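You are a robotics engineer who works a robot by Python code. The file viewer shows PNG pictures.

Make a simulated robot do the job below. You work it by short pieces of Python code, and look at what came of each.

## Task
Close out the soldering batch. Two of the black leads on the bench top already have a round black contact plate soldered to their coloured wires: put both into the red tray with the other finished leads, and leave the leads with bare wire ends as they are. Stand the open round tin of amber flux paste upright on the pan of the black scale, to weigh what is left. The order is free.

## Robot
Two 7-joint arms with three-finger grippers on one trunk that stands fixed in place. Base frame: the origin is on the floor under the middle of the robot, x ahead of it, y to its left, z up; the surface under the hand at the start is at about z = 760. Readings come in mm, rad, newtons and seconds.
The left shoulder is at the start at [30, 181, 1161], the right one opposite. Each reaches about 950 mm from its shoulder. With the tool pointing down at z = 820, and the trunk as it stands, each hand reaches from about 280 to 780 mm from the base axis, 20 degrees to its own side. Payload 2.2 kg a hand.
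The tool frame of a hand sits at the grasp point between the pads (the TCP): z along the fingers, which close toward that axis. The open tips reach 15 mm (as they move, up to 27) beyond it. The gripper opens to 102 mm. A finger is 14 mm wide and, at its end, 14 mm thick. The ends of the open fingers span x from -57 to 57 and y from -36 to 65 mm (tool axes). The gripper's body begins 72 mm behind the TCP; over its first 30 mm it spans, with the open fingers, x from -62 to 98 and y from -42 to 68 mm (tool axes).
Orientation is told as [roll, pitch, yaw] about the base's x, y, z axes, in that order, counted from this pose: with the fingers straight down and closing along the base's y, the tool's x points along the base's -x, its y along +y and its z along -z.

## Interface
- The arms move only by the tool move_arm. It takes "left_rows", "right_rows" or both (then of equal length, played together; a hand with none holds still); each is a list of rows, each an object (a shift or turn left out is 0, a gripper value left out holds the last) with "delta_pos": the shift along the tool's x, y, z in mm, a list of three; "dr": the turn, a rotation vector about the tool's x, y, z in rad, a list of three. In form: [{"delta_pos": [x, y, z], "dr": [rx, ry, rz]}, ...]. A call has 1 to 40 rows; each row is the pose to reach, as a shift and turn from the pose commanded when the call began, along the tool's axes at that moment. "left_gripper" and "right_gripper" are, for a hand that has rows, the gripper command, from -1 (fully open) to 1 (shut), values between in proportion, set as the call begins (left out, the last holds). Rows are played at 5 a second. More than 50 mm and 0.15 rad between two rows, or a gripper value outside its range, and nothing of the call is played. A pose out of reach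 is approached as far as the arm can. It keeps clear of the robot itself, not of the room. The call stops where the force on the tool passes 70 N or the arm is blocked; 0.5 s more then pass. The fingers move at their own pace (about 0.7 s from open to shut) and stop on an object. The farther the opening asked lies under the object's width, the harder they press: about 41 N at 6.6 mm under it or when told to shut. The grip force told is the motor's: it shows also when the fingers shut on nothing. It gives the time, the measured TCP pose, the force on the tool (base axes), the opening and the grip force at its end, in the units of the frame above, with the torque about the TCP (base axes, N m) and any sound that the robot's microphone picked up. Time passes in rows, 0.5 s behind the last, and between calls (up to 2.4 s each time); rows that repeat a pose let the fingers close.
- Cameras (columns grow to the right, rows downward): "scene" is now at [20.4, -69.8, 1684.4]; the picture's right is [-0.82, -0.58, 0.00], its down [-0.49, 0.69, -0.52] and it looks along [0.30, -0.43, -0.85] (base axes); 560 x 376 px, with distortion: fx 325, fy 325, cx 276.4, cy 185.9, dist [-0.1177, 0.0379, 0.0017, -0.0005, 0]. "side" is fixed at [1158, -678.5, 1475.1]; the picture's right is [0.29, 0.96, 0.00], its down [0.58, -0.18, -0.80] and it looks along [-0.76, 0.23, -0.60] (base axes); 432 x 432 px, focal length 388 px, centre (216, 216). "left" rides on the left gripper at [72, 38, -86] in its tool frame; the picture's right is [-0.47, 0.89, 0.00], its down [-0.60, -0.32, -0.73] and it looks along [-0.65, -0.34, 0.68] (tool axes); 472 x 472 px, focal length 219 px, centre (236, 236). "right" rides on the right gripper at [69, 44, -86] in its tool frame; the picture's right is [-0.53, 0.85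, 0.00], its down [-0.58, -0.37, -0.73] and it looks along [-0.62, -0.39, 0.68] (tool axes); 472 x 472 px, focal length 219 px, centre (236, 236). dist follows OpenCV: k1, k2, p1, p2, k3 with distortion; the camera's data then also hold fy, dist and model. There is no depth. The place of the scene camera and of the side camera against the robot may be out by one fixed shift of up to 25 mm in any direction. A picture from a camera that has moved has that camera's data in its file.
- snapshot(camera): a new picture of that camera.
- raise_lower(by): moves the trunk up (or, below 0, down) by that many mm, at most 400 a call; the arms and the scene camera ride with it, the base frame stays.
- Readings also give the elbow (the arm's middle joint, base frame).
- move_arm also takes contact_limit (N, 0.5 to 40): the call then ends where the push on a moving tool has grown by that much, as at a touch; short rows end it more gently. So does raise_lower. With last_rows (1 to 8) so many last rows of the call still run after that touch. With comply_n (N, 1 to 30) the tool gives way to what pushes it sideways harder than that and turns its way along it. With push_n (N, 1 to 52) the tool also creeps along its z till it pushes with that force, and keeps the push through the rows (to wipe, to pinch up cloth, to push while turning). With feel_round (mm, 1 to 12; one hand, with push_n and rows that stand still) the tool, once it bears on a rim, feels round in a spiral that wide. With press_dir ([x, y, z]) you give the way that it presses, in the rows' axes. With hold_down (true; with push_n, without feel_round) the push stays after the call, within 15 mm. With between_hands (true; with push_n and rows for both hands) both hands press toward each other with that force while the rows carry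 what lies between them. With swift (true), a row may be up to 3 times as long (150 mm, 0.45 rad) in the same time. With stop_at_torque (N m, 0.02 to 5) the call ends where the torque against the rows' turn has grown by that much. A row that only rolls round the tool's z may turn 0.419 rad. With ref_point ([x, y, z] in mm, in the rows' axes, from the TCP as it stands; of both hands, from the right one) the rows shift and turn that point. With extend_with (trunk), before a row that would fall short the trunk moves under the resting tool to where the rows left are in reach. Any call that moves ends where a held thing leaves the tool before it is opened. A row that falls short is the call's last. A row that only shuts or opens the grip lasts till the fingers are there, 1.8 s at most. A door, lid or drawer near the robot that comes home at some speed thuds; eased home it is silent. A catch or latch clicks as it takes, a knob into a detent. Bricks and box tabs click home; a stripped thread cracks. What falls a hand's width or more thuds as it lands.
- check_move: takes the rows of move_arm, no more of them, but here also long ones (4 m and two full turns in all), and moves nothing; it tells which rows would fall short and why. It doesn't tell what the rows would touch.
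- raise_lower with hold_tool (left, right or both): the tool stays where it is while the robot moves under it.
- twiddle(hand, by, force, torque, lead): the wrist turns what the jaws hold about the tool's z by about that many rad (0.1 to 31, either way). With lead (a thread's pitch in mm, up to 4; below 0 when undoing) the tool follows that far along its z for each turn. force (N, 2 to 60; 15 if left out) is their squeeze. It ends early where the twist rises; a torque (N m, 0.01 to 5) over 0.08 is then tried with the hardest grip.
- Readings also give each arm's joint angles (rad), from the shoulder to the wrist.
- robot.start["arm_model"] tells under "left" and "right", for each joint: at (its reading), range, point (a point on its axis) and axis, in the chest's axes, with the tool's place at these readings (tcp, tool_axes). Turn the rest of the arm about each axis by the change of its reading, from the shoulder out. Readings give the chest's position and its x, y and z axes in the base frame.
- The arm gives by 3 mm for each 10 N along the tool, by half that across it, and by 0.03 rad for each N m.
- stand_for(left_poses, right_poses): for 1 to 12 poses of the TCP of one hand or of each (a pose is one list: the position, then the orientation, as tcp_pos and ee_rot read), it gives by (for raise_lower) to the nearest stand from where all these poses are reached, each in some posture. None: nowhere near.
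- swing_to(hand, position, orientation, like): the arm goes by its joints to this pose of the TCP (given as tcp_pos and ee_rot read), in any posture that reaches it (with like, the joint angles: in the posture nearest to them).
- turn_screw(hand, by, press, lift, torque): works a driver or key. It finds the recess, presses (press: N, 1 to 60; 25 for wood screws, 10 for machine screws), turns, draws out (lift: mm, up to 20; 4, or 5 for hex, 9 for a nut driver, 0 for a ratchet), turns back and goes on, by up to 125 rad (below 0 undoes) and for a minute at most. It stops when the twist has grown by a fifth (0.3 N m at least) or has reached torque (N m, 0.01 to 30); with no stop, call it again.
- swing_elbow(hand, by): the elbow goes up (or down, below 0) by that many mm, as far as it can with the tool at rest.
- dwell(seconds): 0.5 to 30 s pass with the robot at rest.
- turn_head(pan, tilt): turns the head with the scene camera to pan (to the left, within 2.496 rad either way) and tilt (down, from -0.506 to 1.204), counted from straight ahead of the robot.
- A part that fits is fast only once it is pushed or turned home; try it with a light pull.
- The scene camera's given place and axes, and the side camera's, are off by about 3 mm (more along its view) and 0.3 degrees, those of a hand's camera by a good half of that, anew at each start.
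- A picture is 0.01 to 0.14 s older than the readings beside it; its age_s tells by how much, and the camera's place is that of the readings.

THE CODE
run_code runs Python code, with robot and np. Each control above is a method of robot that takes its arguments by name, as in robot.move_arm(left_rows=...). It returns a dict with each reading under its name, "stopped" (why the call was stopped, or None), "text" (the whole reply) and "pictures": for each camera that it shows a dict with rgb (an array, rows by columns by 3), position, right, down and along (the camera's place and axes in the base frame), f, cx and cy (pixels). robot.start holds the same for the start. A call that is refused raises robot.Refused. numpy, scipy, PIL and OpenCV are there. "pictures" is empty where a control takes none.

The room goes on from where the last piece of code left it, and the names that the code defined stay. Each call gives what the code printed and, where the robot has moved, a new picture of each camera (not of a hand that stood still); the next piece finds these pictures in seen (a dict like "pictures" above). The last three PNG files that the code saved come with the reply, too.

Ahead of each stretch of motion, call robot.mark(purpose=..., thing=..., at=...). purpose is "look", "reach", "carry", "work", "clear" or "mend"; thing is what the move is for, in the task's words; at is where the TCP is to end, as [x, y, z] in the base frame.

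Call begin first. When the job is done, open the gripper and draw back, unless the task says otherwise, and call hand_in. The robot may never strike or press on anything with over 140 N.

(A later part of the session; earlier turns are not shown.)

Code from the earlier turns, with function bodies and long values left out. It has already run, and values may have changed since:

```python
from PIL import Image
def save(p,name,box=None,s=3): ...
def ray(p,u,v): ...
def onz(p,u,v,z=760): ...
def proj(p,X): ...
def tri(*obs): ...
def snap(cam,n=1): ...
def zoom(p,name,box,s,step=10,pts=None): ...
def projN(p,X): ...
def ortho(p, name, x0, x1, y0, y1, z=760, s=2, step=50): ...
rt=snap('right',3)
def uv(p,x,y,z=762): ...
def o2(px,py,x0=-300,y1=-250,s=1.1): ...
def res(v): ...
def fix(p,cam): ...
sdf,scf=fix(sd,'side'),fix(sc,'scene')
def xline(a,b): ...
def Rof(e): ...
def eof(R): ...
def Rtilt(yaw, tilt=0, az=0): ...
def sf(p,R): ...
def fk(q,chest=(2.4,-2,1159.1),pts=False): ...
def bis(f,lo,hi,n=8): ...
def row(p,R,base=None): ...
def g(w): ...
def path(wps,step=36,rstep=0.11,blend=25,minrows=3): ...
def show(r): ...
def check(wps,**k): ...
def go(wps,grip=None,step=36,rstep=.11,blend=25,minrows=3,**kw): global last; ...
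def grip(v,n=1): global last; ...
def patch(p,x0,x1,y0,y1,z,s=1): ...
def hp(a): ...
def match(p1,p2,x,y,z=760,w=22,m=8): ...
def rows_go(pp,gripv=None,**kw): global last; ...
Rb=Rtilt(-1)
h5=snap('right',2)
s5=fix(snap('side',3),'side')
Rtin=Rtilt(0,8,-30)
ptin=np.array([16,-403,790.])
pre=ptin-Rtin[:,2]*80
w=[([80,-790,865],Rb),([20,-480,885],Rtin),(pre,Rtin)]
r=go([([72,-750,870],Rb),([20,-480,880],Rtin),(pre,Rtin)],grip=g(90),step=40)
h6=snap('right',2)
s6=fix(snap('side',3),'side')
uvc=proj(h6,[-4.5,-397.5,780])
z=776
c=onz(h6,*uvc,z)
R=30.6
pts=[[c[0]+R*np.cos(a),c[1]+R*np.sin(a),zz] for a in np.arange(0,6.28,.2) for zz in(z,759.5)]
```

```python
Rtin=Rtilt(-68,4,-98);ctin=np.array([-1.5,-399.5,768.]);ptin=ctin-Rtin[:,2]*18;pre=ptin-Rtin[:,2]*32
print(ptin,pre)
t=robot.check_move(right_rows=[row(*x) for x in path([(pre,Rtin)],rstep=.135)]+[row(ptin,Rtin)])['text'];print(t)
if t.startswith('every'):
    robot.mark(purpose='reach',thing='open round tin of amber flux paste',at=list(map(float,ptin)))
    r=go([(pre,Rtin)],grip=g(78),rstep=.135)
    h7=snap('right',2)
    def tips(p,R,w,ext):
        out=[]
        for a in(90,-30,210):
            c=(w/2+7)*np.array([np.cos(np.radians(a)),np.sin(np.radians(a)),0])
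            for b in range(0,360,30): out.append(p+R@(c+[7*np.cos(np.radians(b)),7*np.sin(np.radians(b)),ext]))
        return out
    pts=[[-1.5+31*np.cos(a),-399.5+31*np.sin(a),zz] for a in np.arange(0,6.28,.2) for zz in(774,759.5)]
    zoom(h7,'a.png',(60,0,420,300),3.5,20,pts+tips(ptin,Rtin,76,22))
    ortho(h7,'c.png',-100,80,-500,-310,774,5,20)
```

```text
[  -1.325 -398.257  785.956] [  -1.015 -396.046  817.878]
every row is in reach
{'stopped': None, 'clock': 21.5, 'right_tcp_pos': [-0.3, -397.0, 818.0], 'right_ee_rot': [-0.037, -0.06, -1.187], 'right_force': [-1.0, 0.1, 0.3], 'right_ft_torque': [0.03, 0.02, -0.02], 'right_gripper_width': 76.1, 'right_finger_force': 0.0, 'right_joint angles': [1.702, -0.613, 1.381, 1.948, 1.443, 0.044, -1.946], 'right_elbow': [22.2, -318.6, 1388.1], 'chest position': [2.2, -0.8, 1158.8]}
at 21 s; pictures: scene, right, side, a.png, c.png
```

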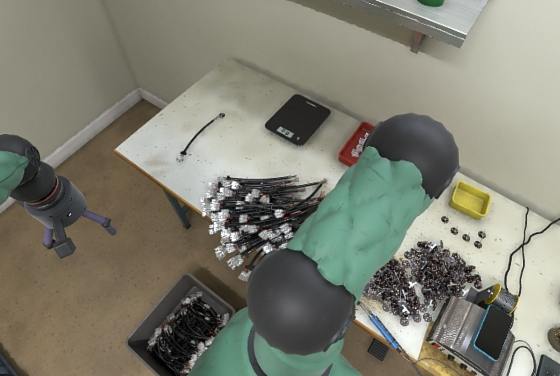

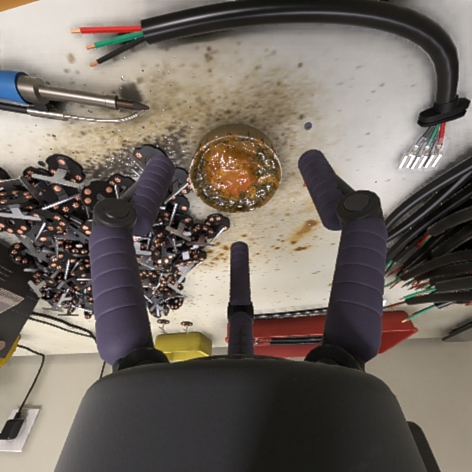

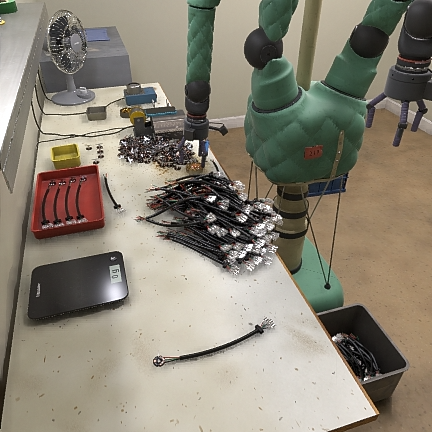

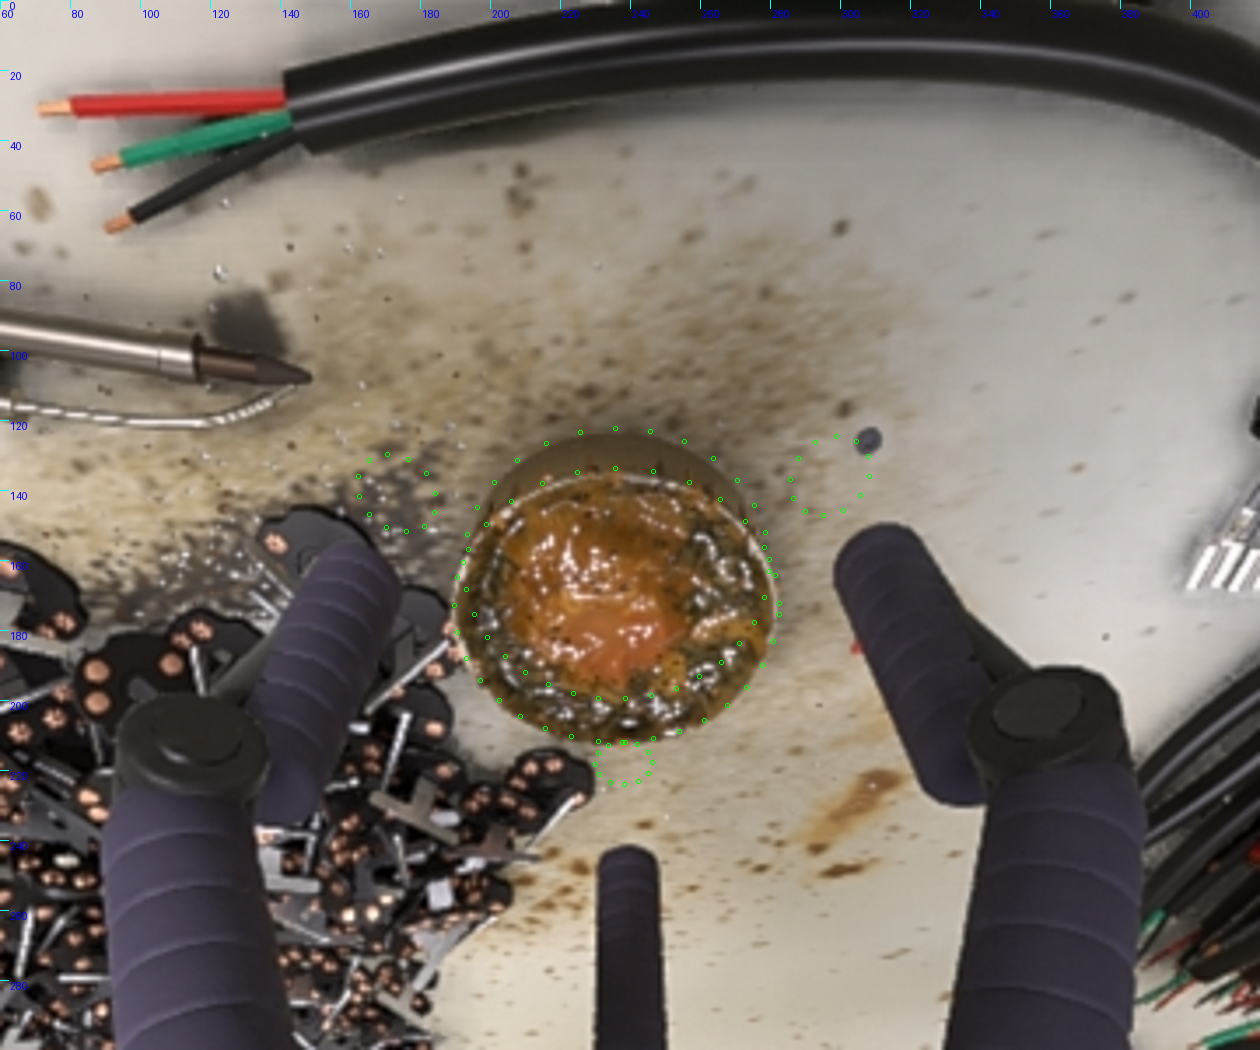

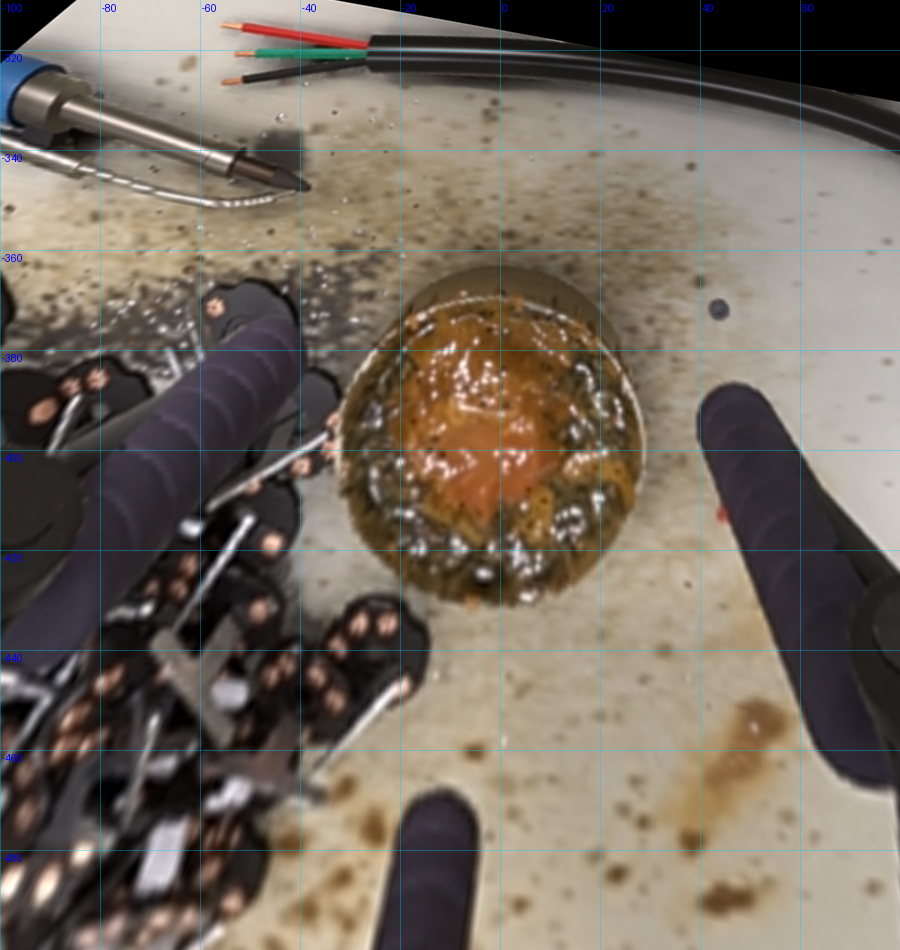

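```python
ptin=np.array([-2,-398,786.])
r=rows_go([(ptin-Rtin[:,2]*d,Rtin) for d in(22,10,3,0)],contact_limit=5)
if not r['stopped'] and np.linalg.norm(np.array(r['right_tcp_pos'])-ptin)<3:
    r=grip(g(58.5))
h8=snap('right',2);zoom(h8,'a.png',(100,60,380,320),4,20)
```

```text
{'stopped': None, 'clock': 23.3, 'right_tcp_pos': [-1.5, -398.6, 785.6], 'right_ee_rot': [-0.037, -0.06, -1.187], 'right_force': [-0.3, 0.2, 0.6], 'right_ft_torque': [0.02, -0.01, 0.0], 'right_gripper_width': 76.1, 'right_finger_force': 0.1, 'right_joint angles': [1.7, -0.63, 1.566, 1.782, 1.438, 0.044, -1.941], 'right_elbow': [20.8, -318.5, 1358.4], 'chest position': [2.2, -0.8, 1158.8]}
{'stopped': None, 'clock': 24.3, 'right_tcp_pos': [-0.6, -399.2, 788.1], 'right_ee_rot': [-0.035, -0.06, -1.185], 'right_force': [-0.5, 1.0, 2.9], 'right_ft_torque': [0.12, 0.0, -0.02], 'right_gripper_width': 58.4, 'right_finger_force': 10.7, 'right_joint angles': [1.7, -0.613, 1.545, 1.791, 1.436, 0.045, -1.939], 'right_elbow': [21.9, -319.9, 1360.5], 'chest position': [2.3, -0.6, 1158.8]}
at 24 s; pictures: scene, right, side, a.png
```

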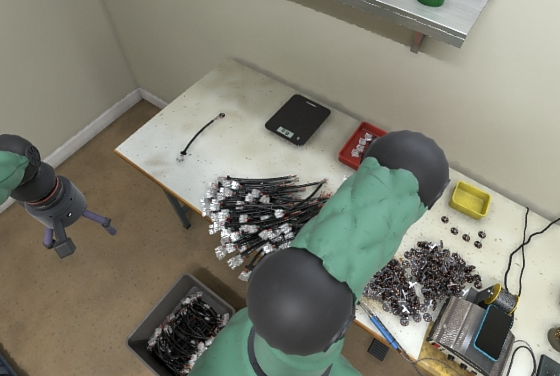

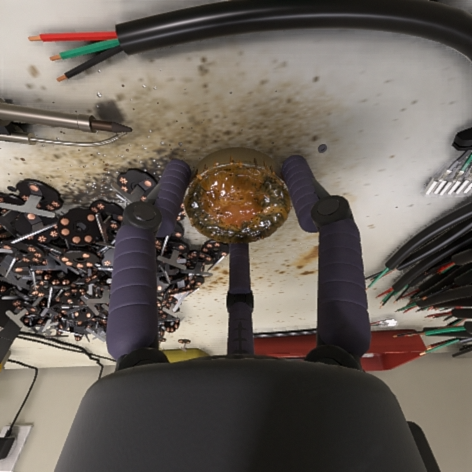

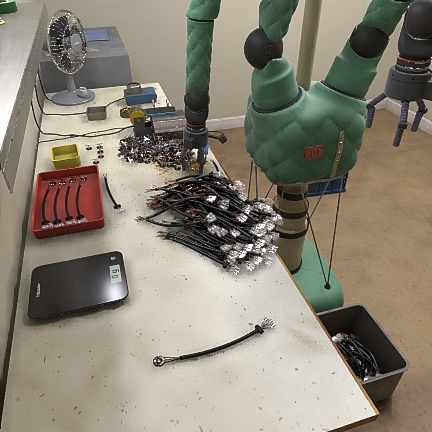

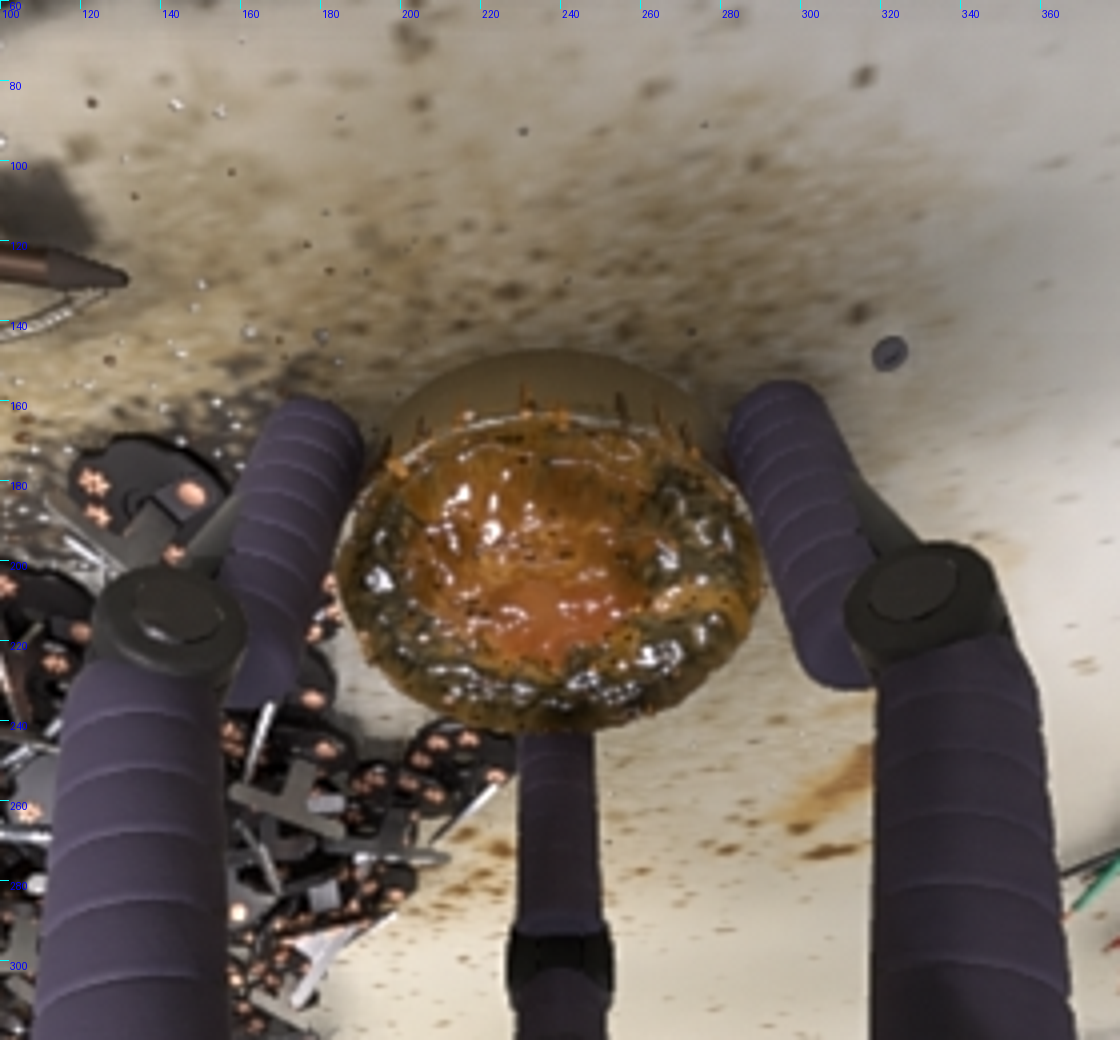

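```python
def ony(p,u,v,y): 
    o,d=ray(p,u,v);return (o+d*(y-o[1])/d[1]).round()
c8=fix(snap('scene',3),'scene')
for y in(-950,-900,-800): print(y,ony(rt,60,421,y),ony(rt,412,423,y),ony(c8,415,51,y),ony(sdf,12,193,y),ony(sdf,3,168,y))
zoom(c8,'a.png',(260,0,520,160),5,20)
zoom(rt,'b.png',(0,330,472,472),3,20)
Rsc=Rtilt(-26,4,-56)
for p in([436,-784,905],[439,-788,905],[442,-792,905]):
    print(p,np.linalg.norm(np.array(p)-Rsc[:,2]*228-[30,-181,1161]));check([([6,-408,860],Rtin),([120,-510,895],Rtilt(-57,4,-87)),(p,Rsc)])
```

```text
-950 [ 157. -950. 1097.] [26577.  -950.    93.] [ 165. -950. 1108.] [ 153. -950.  868.] [ 148. -950.  943.]
-900 [ 133. -900. 1099.] [23113.  -900.   226.] [ 157. -900. 1140.] [ 336. -900.  975.] [ 333. -900. 1037.]
-800 [  84. -800. 1104.] [16184.  -800.   492.] [ 141. -800. 1203.] [ 704. -800. 1191.] [ 702. -800. 1225.]
[436, -784, 905] 711.6109194057841
right hand would fall short: row 12, 13, 14, 15, 16, 17, 18, 19, 20, 21 (row 12: joint 7 at its end (1 is at the shoulder); short by 20.0 mm and 0.035 rad; another posture of the arm reaches the last pose; with extend_with the robot looks for a place from which the rows are in reach)
[439, -788, 905] 716.6004851598461
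right hand would fall short: row 12, 13, 14, 15, 16, 17, 18, 19, 20, 21 (row 12: joint 7 at its end (1 is at the shoulder); short by 22.0 mm and 0.035 rad; another posture of the arm reaches the last pose; with extend_with the robot looks for a place from which the rows are in reach)
[442, -792, 905] 721.5901953637593
right hand would fall short: row 12, 13, 14, 15, 16, 17, 18, 19, 20, 21 (row 12: joint 7 at its end (1 is at the shoulder); short by 24.0 mm and 0.035 rad; another posture of the arm reaches the last pose; with extend_with the robot looks for a place from which the rows are in reach)
at 24 s; pictures: scene, side, a.png, b.png
```

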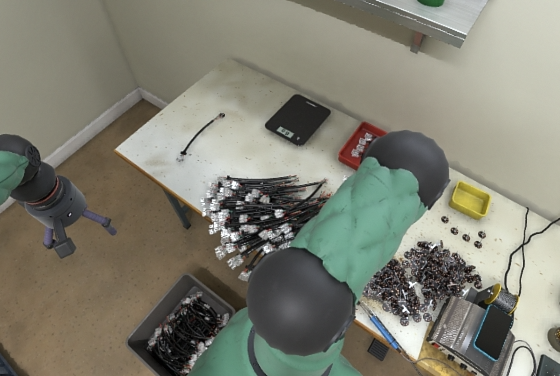

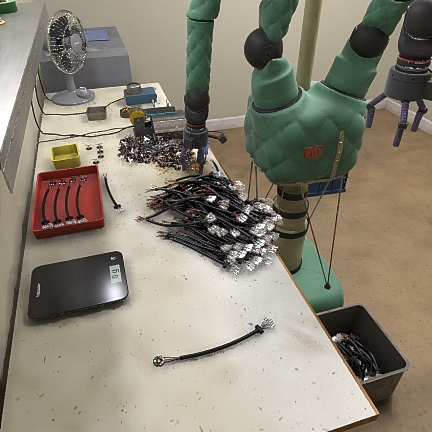

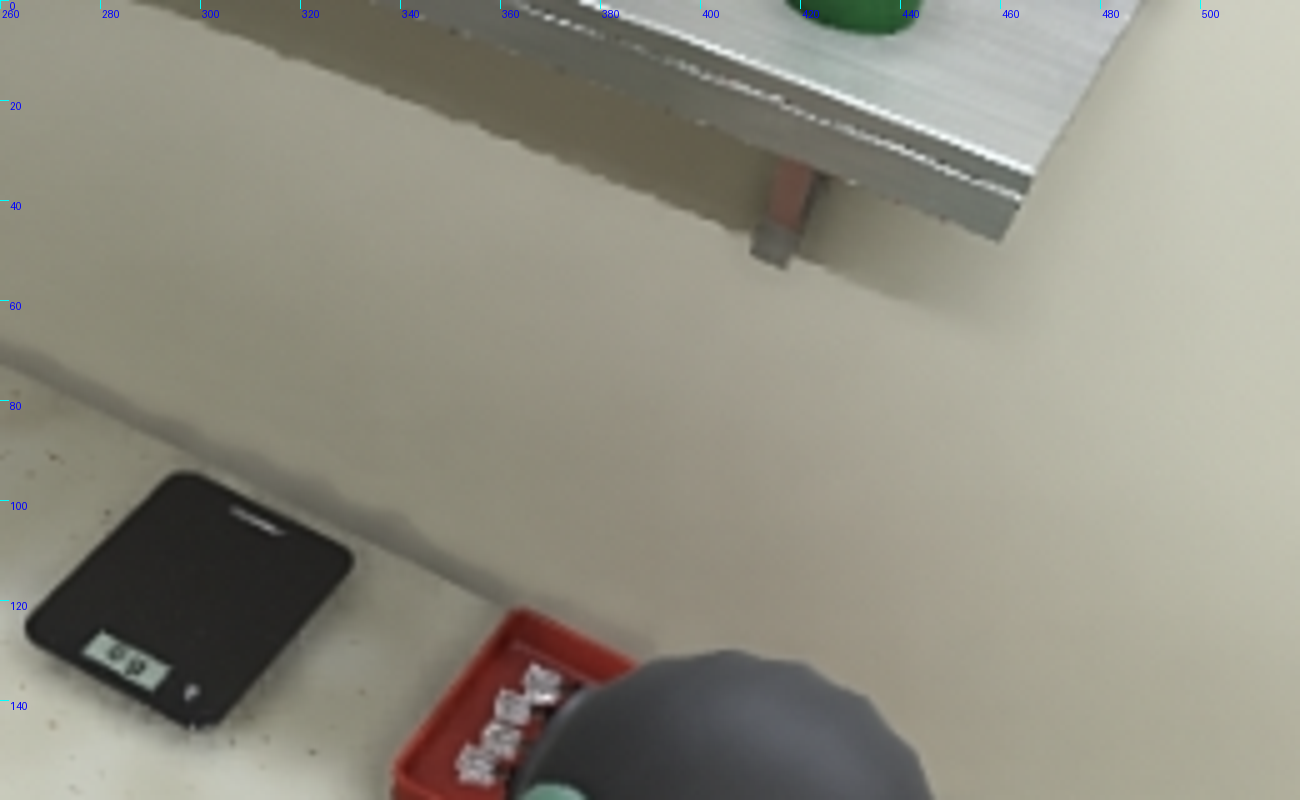

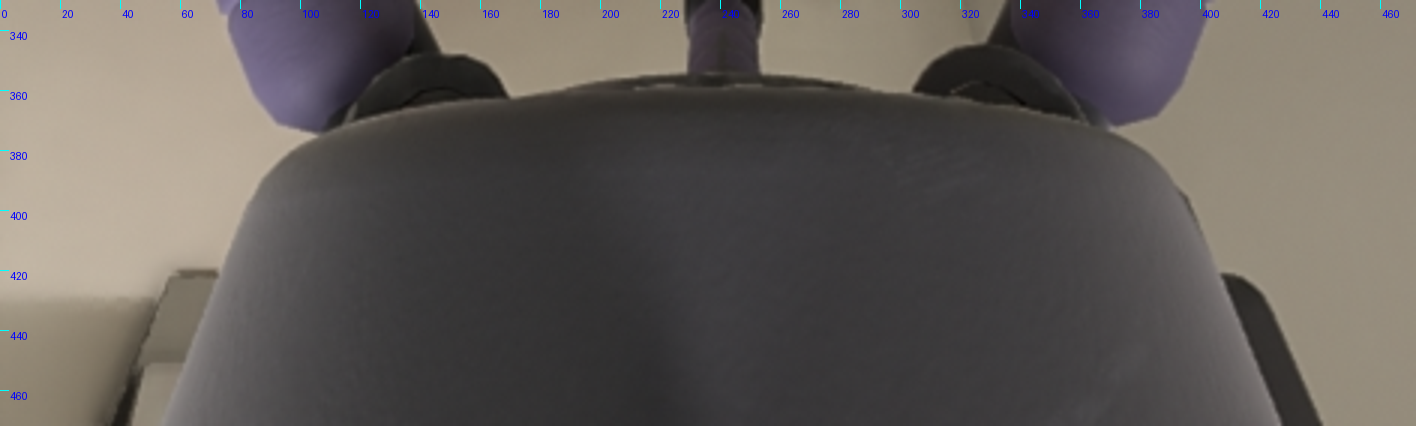

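```python
print(ony(c8,460,48,-761))
psc=[438,-787,905]
def Ry(y): return Rtilt(y,4,y-30)
C={
'a':[([4,-410,860],Ry(-68)),([40,-540,890],Ry(-68)),(psc,Rsc)],
'b':[([4,-410,860],Ry(-68)),([60,-540,890],Ry(-50)),(psc,Rsc)],
'c':[([4,-410,860],Ry(-68)),([120,-510,895],Ry(-40)),(psc,Rsc)],
'd':[([4,-410,890],Ry(-68)),([120,-510,930],Ry(-57)),(psc,Rsc)],
'e':[([0,-410,850],Ry(-68)),([20,-560,880],Ry(-68)),(psc,Rsc)],
'f':[([6,-408,860],Ry(-68)),([120,-510,895],Ry(-68)),(psc,Rsc)],
}
for k,w in C.items(): print(k,end=' ');check(w)
```

```text
[  50. -761. 1275.]
a right hand would fall short: row 7, 8, 9, 10, 11, 12, 13, 14, 15, 16, 17, 18, 19, 20, 21 (row 7: joint 4, 7 at its end (1 is at the shoulder); short by 13.0 mm and 0.017 rad; another posture of the arm reaches the last pose; with extend_with the robot looks for a place from which the rows are in reach)
b right hand would fall short: row 7, 8, 9, 10, 11, 12, 13, 14, 15, 16, 17, 18, 19, 20, 21 (row 7: joint 4 at its end (1 is at the shoulder); short by 33.0 mm and 0.07 rad; another posture of the arm reaches the last pose; with extend_with the robot looks for a place from which the rows are in reach)
c right hand would fall short: row 9, 10, 11, 12, 13, 14, 15, 16, 17, 18, 19, 20, 21 (row 9: joint 4, 7 at its end (1 is at the shoulder); short by 33.0 mm and 0.017 rad; another posture of the arm reaches the last pose; with extend_with the robot looks for a place from which the rows are in reach)
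d right hand would fall short: row 12, 13, 14, 15, 16, 17, 18, 19, 20, 21, 22 (row 12: joint 7 at its end (1 is at the shoulder); short by 20.0 mm and 0.035 rad; another posture of the arm reaches the last pose; with extend_with the robot looks for a place from which the rows are in reach)
e every row is in reach
f right hand would fall short: row 14, 15, 16, 17, 18, 19, 20, 21 (row 14: joint 7 at its end (1 is at the shoulder); short by 30.0 mm and 0.052 rad; another posture of the arm reaches the last pose; with extend_with the robot looks for a place from which the rows are in reach)
at 24 s; pictures: scene, side
```

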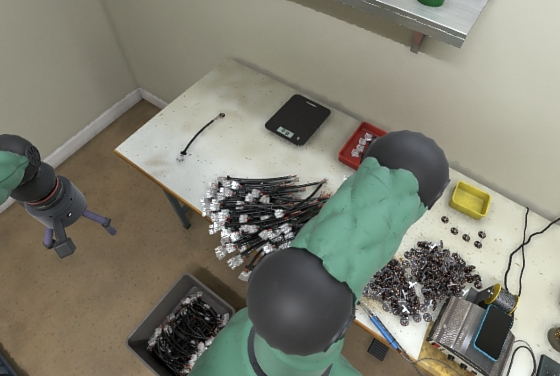

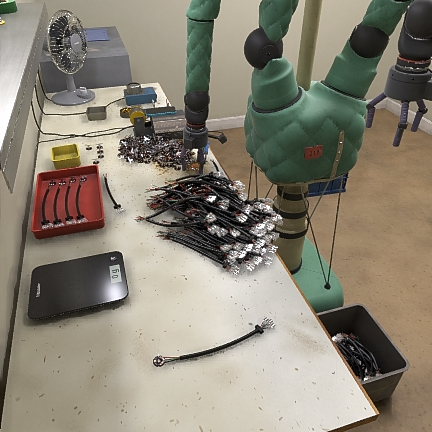

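```python
ok=[]
for x,yw in((0,-68),(0,-50),(0,-35),(15,-50),(15,-35),(25,-40)):
    w=[([0,-405,845],Ry(-66)),([x,-550,870],Ry(yw)),(psc,Rsc)]
    t=robot.check_move(right_rows=[row(*a) for a in path(w,step=32)])['text'];print(x,yw,t[:120]);ok.append(t.startswith('every'))
if all(ok[:5]):
    robot.mark(purpose='carry',thing='tin of flux paste, onto the pan of the black scale',at=[438,-787,806])
    r=go([([0,-405,845],Ry(-66)),([8,-550,870],Ry(-45))],step=30)
    h9=snap('right',2);zoom(h9,'a.png',(100,60,380,320),4,20)
    check([(psc,Rsc)])
```

```text
0 -68 every row is in reach
0 -50 every row is in reach
0 -35 every row is in reach
15 -50 every row is in reach
15 -35 every row is in reach
25 -40 every row is in reach
clock: 27.0
left_tcp_pos: [493.0, -49.5, 1086.7]
left_ee_rot: [0.002, 0.002, 0.0]
left_force: [0.3, 1.0, -0.4]
left_ft_torque: [-0.02, -0.05, -0.01]
left_gripper_width: 100.2
left_finger_force: 0.1
left_joint angles: [-0.527, 0.492, 0.304, 1.497, -0.347, 1.054, 0.731]
left_elbow: [246.0, 155.1, 1455.9]
right_tcp_pos: [8.2, -545.6, 870.8]
right_ee_rot: [-0.032, -0.059, -0.796]
right_force: [0.4, -0.2, -0.7]
right_ft_torque: [0.01, 0.0, 0.03]
right_gripper_width: 56.1
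right_finger_force: 0.0
right_joint angles: [1.653, 0.382, -0.157, 2.412, 0.543, 0.105, -1.388]
right_elbow: [17.4, -438.0, 1435.6]
right joints allow a turn about the tool's z of: [4.363, -1.745]
trunk travel left (down, up): [-245.0, 295.0]
chest position: [2.2, -1.8, 1159.8]
chest axes: [[1.0, 0.0, -0.0017], [0.0, 1.0, 0.0019], [0.0017, -0.0019, 1.0]]
head pan, tilt: [-0.953, 1.016]
stopped in row 9 (right hand): the held thing left the tool; the commanded pose is now the measured one
{'stopped': 'stopped in row 9 (right hand): the held thing left the tool; the commanded pose is now the measured one', 'clock': 27.0, 'right_tcp_pos': [8.2, -545.6, 870.8], 'right_ee_rot': [-0.032, -0.059, -0.796], 'right_force': [0.4, -0.2, -0.7], 'right_ft_torque': [0.01, 0.0, 0.03], 'right_gripper_width': 56.1, 'right_finger_force': 0.0, 'right_joint angles': [1.653, 0.382, -0.157, 2.412, 0.543, 0.105, -1.388], 'right_elbow': [17.4, -438.0, 1435.6], 'chest position': [2.2, -1.8, 1159.8]}
every row is in reach
at 27 s; pictures: scene, right, side, a.png
```

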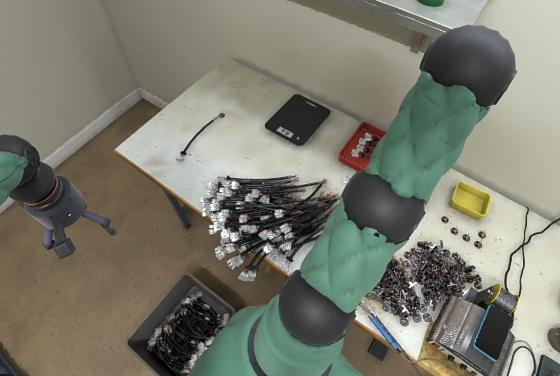

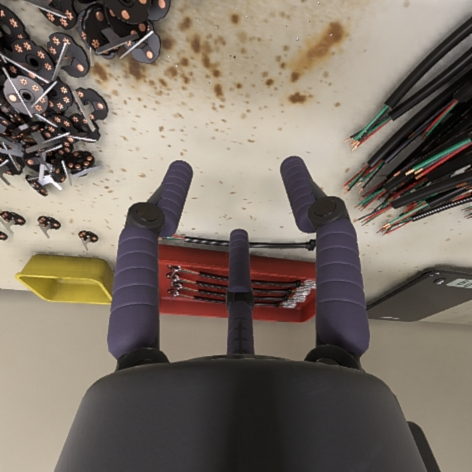

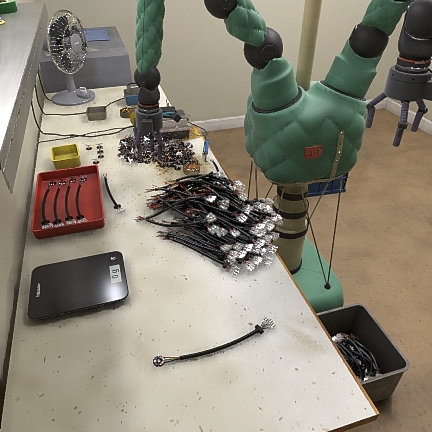

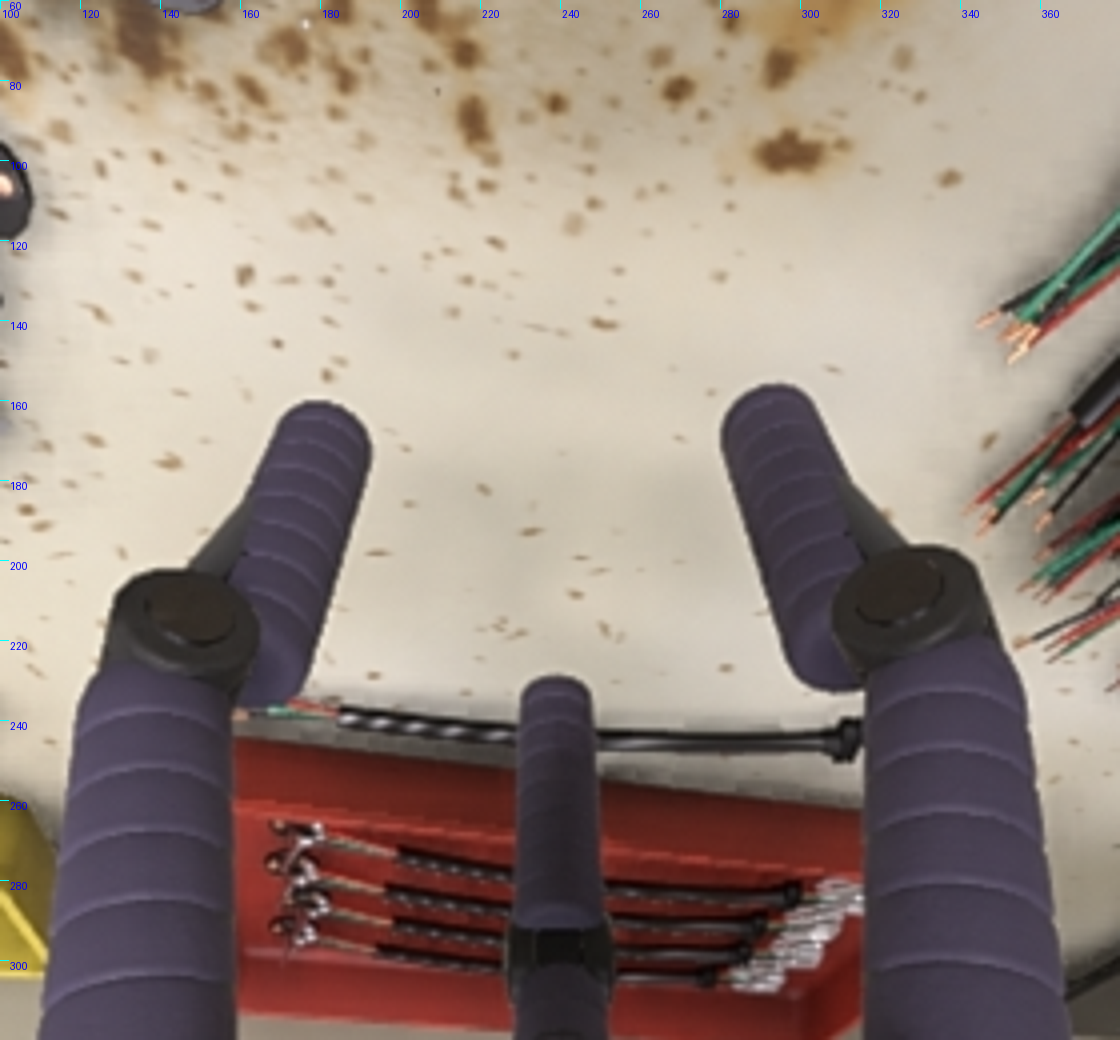

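```python
s9=fix(snap('side',6),'side')
pts=[[-1.8+30.7*np.cos(a),-400+30.7*np.sin(a),zz] for a in np.arange(0,6.28,.2) for zz in(775,759.5)]
zoom(s9,'a.png',(165,145,225,185),10,10,pts);zoom(sdf,'b.png',(165,145,225,185),10,10,pts)
a,b=Image.open('a.png'),Image.open('b.png');im=Image.new('RGB',(a.width*2,a.height));im.paste(b,(0,0));im.paste(a,(a.width,0));im.save('a.png')
zoom(h8,'b.png',(150,120,330,280),7,20,pts)
ortho(h9,'c.png',-150,130,-620,-400,762,4,20)
```

```text
at 27 s; pictures: a.png, b.png, c.png
```

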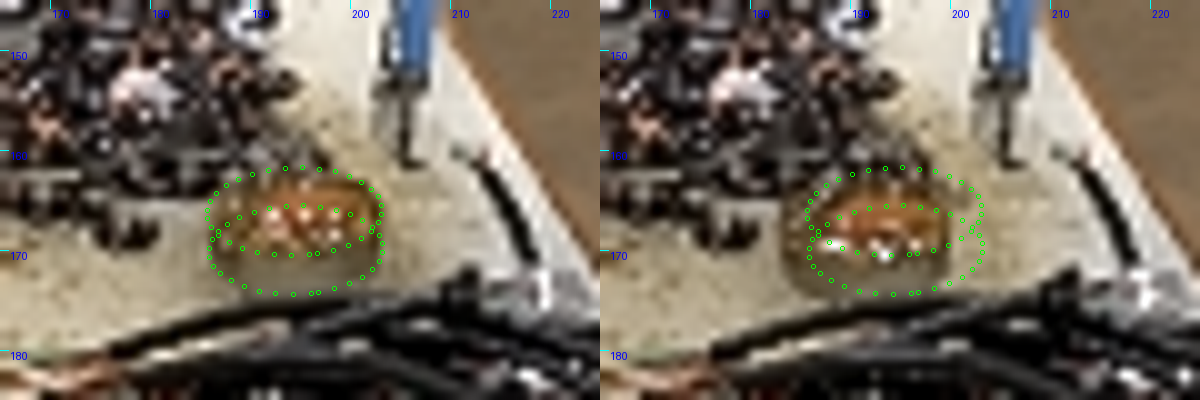

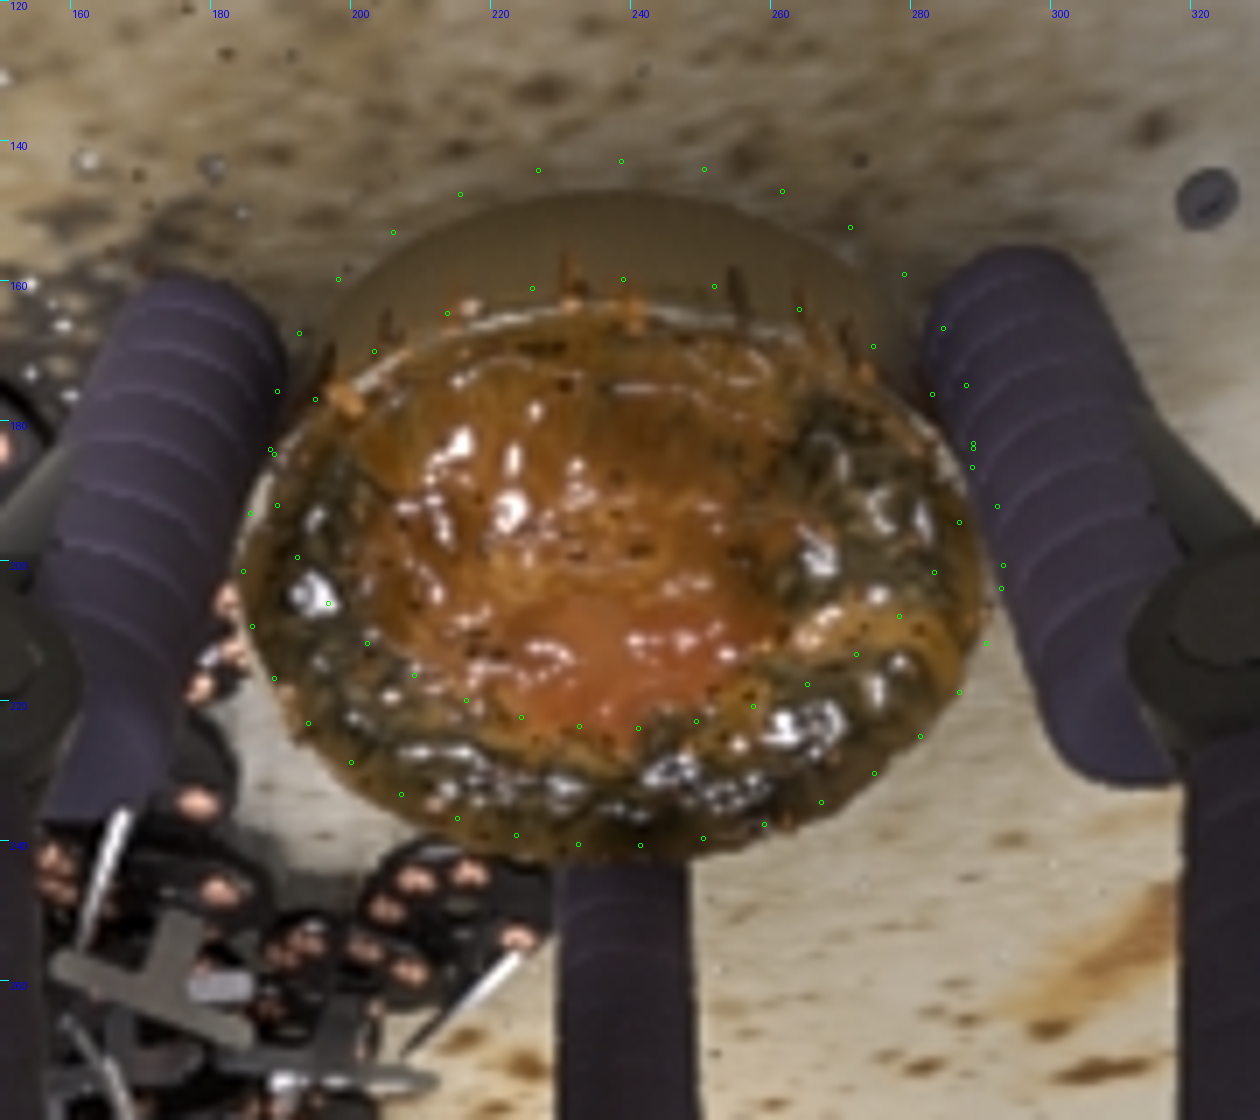

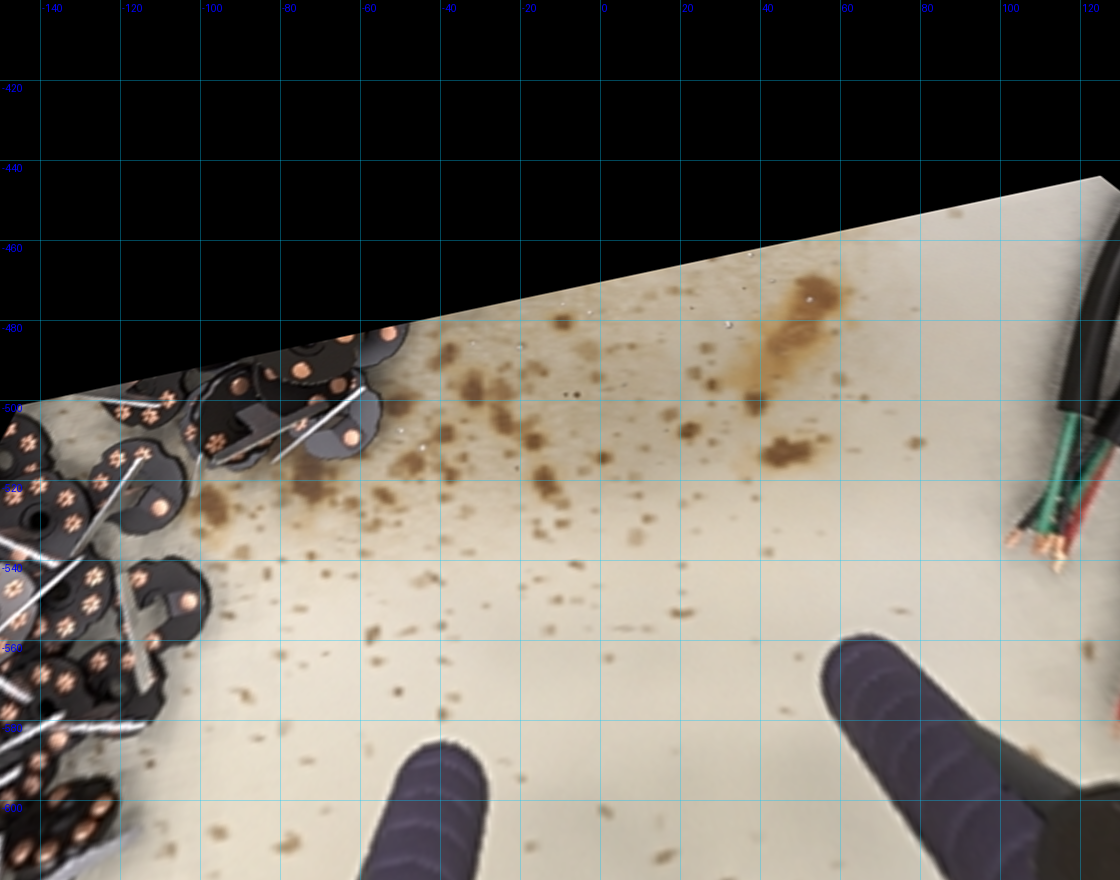

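```python
for x,y in((45,-375),(5,-345),(40,-490),(-25,-345)):
    print(match(h7,h6,x,y,760,14,5),match(h8,h6,x,y,760,14,5),match(h8,h7,x,y,760,14,5))
tp=np.array(last['right_tcp_pos']);Rt=Rof(last['right_ee_rot'])
pts=sum([tips(tp,Rt,58.5,e) for e in(25,10,-5)],[])
zoom(h9,'a.png',(130,130,350,330),6,20,pts)
zoom(s9,'b.png',(120,100,180,170),16,10,pts)
zoom(sdf,'c.png',(355,80,432,160),14,10)
```

```text
(0.88, (-0.5, 0.0), (array([  45.1, -375.2,  759.3]), [0.1, 0.1])) (0.63, (1.0, 1.5), (array([  43.9, -373.1,  763.3]), [0.1, 0.1])) (0.74, (1.0, 1.0), (array([  45.1, -373.8,  761.4]), [0.7, 0.7]))
(0.75, (-1.0, 1.0), (array([   4.6, -344.6,  759.4]), [0.7, 0.7])) (0.8, (0.5, 2.0), (array([   4.8, -343.6,  762.7]), [0.7, 0.7])) (0.79, (1.5, 1.5), (array([   8. , -334.3,  797. ]), [0.6, 0.6]))
(0.97, (-1.0, -1.0), (array([  40.3, -492.7,  757.9]), [0.1, 0.1])) (0.97, (1.0, 0.5), (array([  39.9, -488.3,  761.3]), [0.3, 0.3])) (0.98, (1.5, 1.5), (array([  40. , -484.3,  763.4]), [0.9, 0.9]))
(0.27, (2.5, -5.0), (array([ -23.8, -347.5,  760.5]), [2.8, 2.8])) (0.38, (3.5, -5.0), (array([ -23.3, -347.3,  761.7]), [3.0, 3.0])) (0.86, (1.5, 1.5), (array([ -16.6, -337.7,  784.6]), [0.2, 0.2]))
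at 27 s; pictures: a.png, b.png, c.png
```

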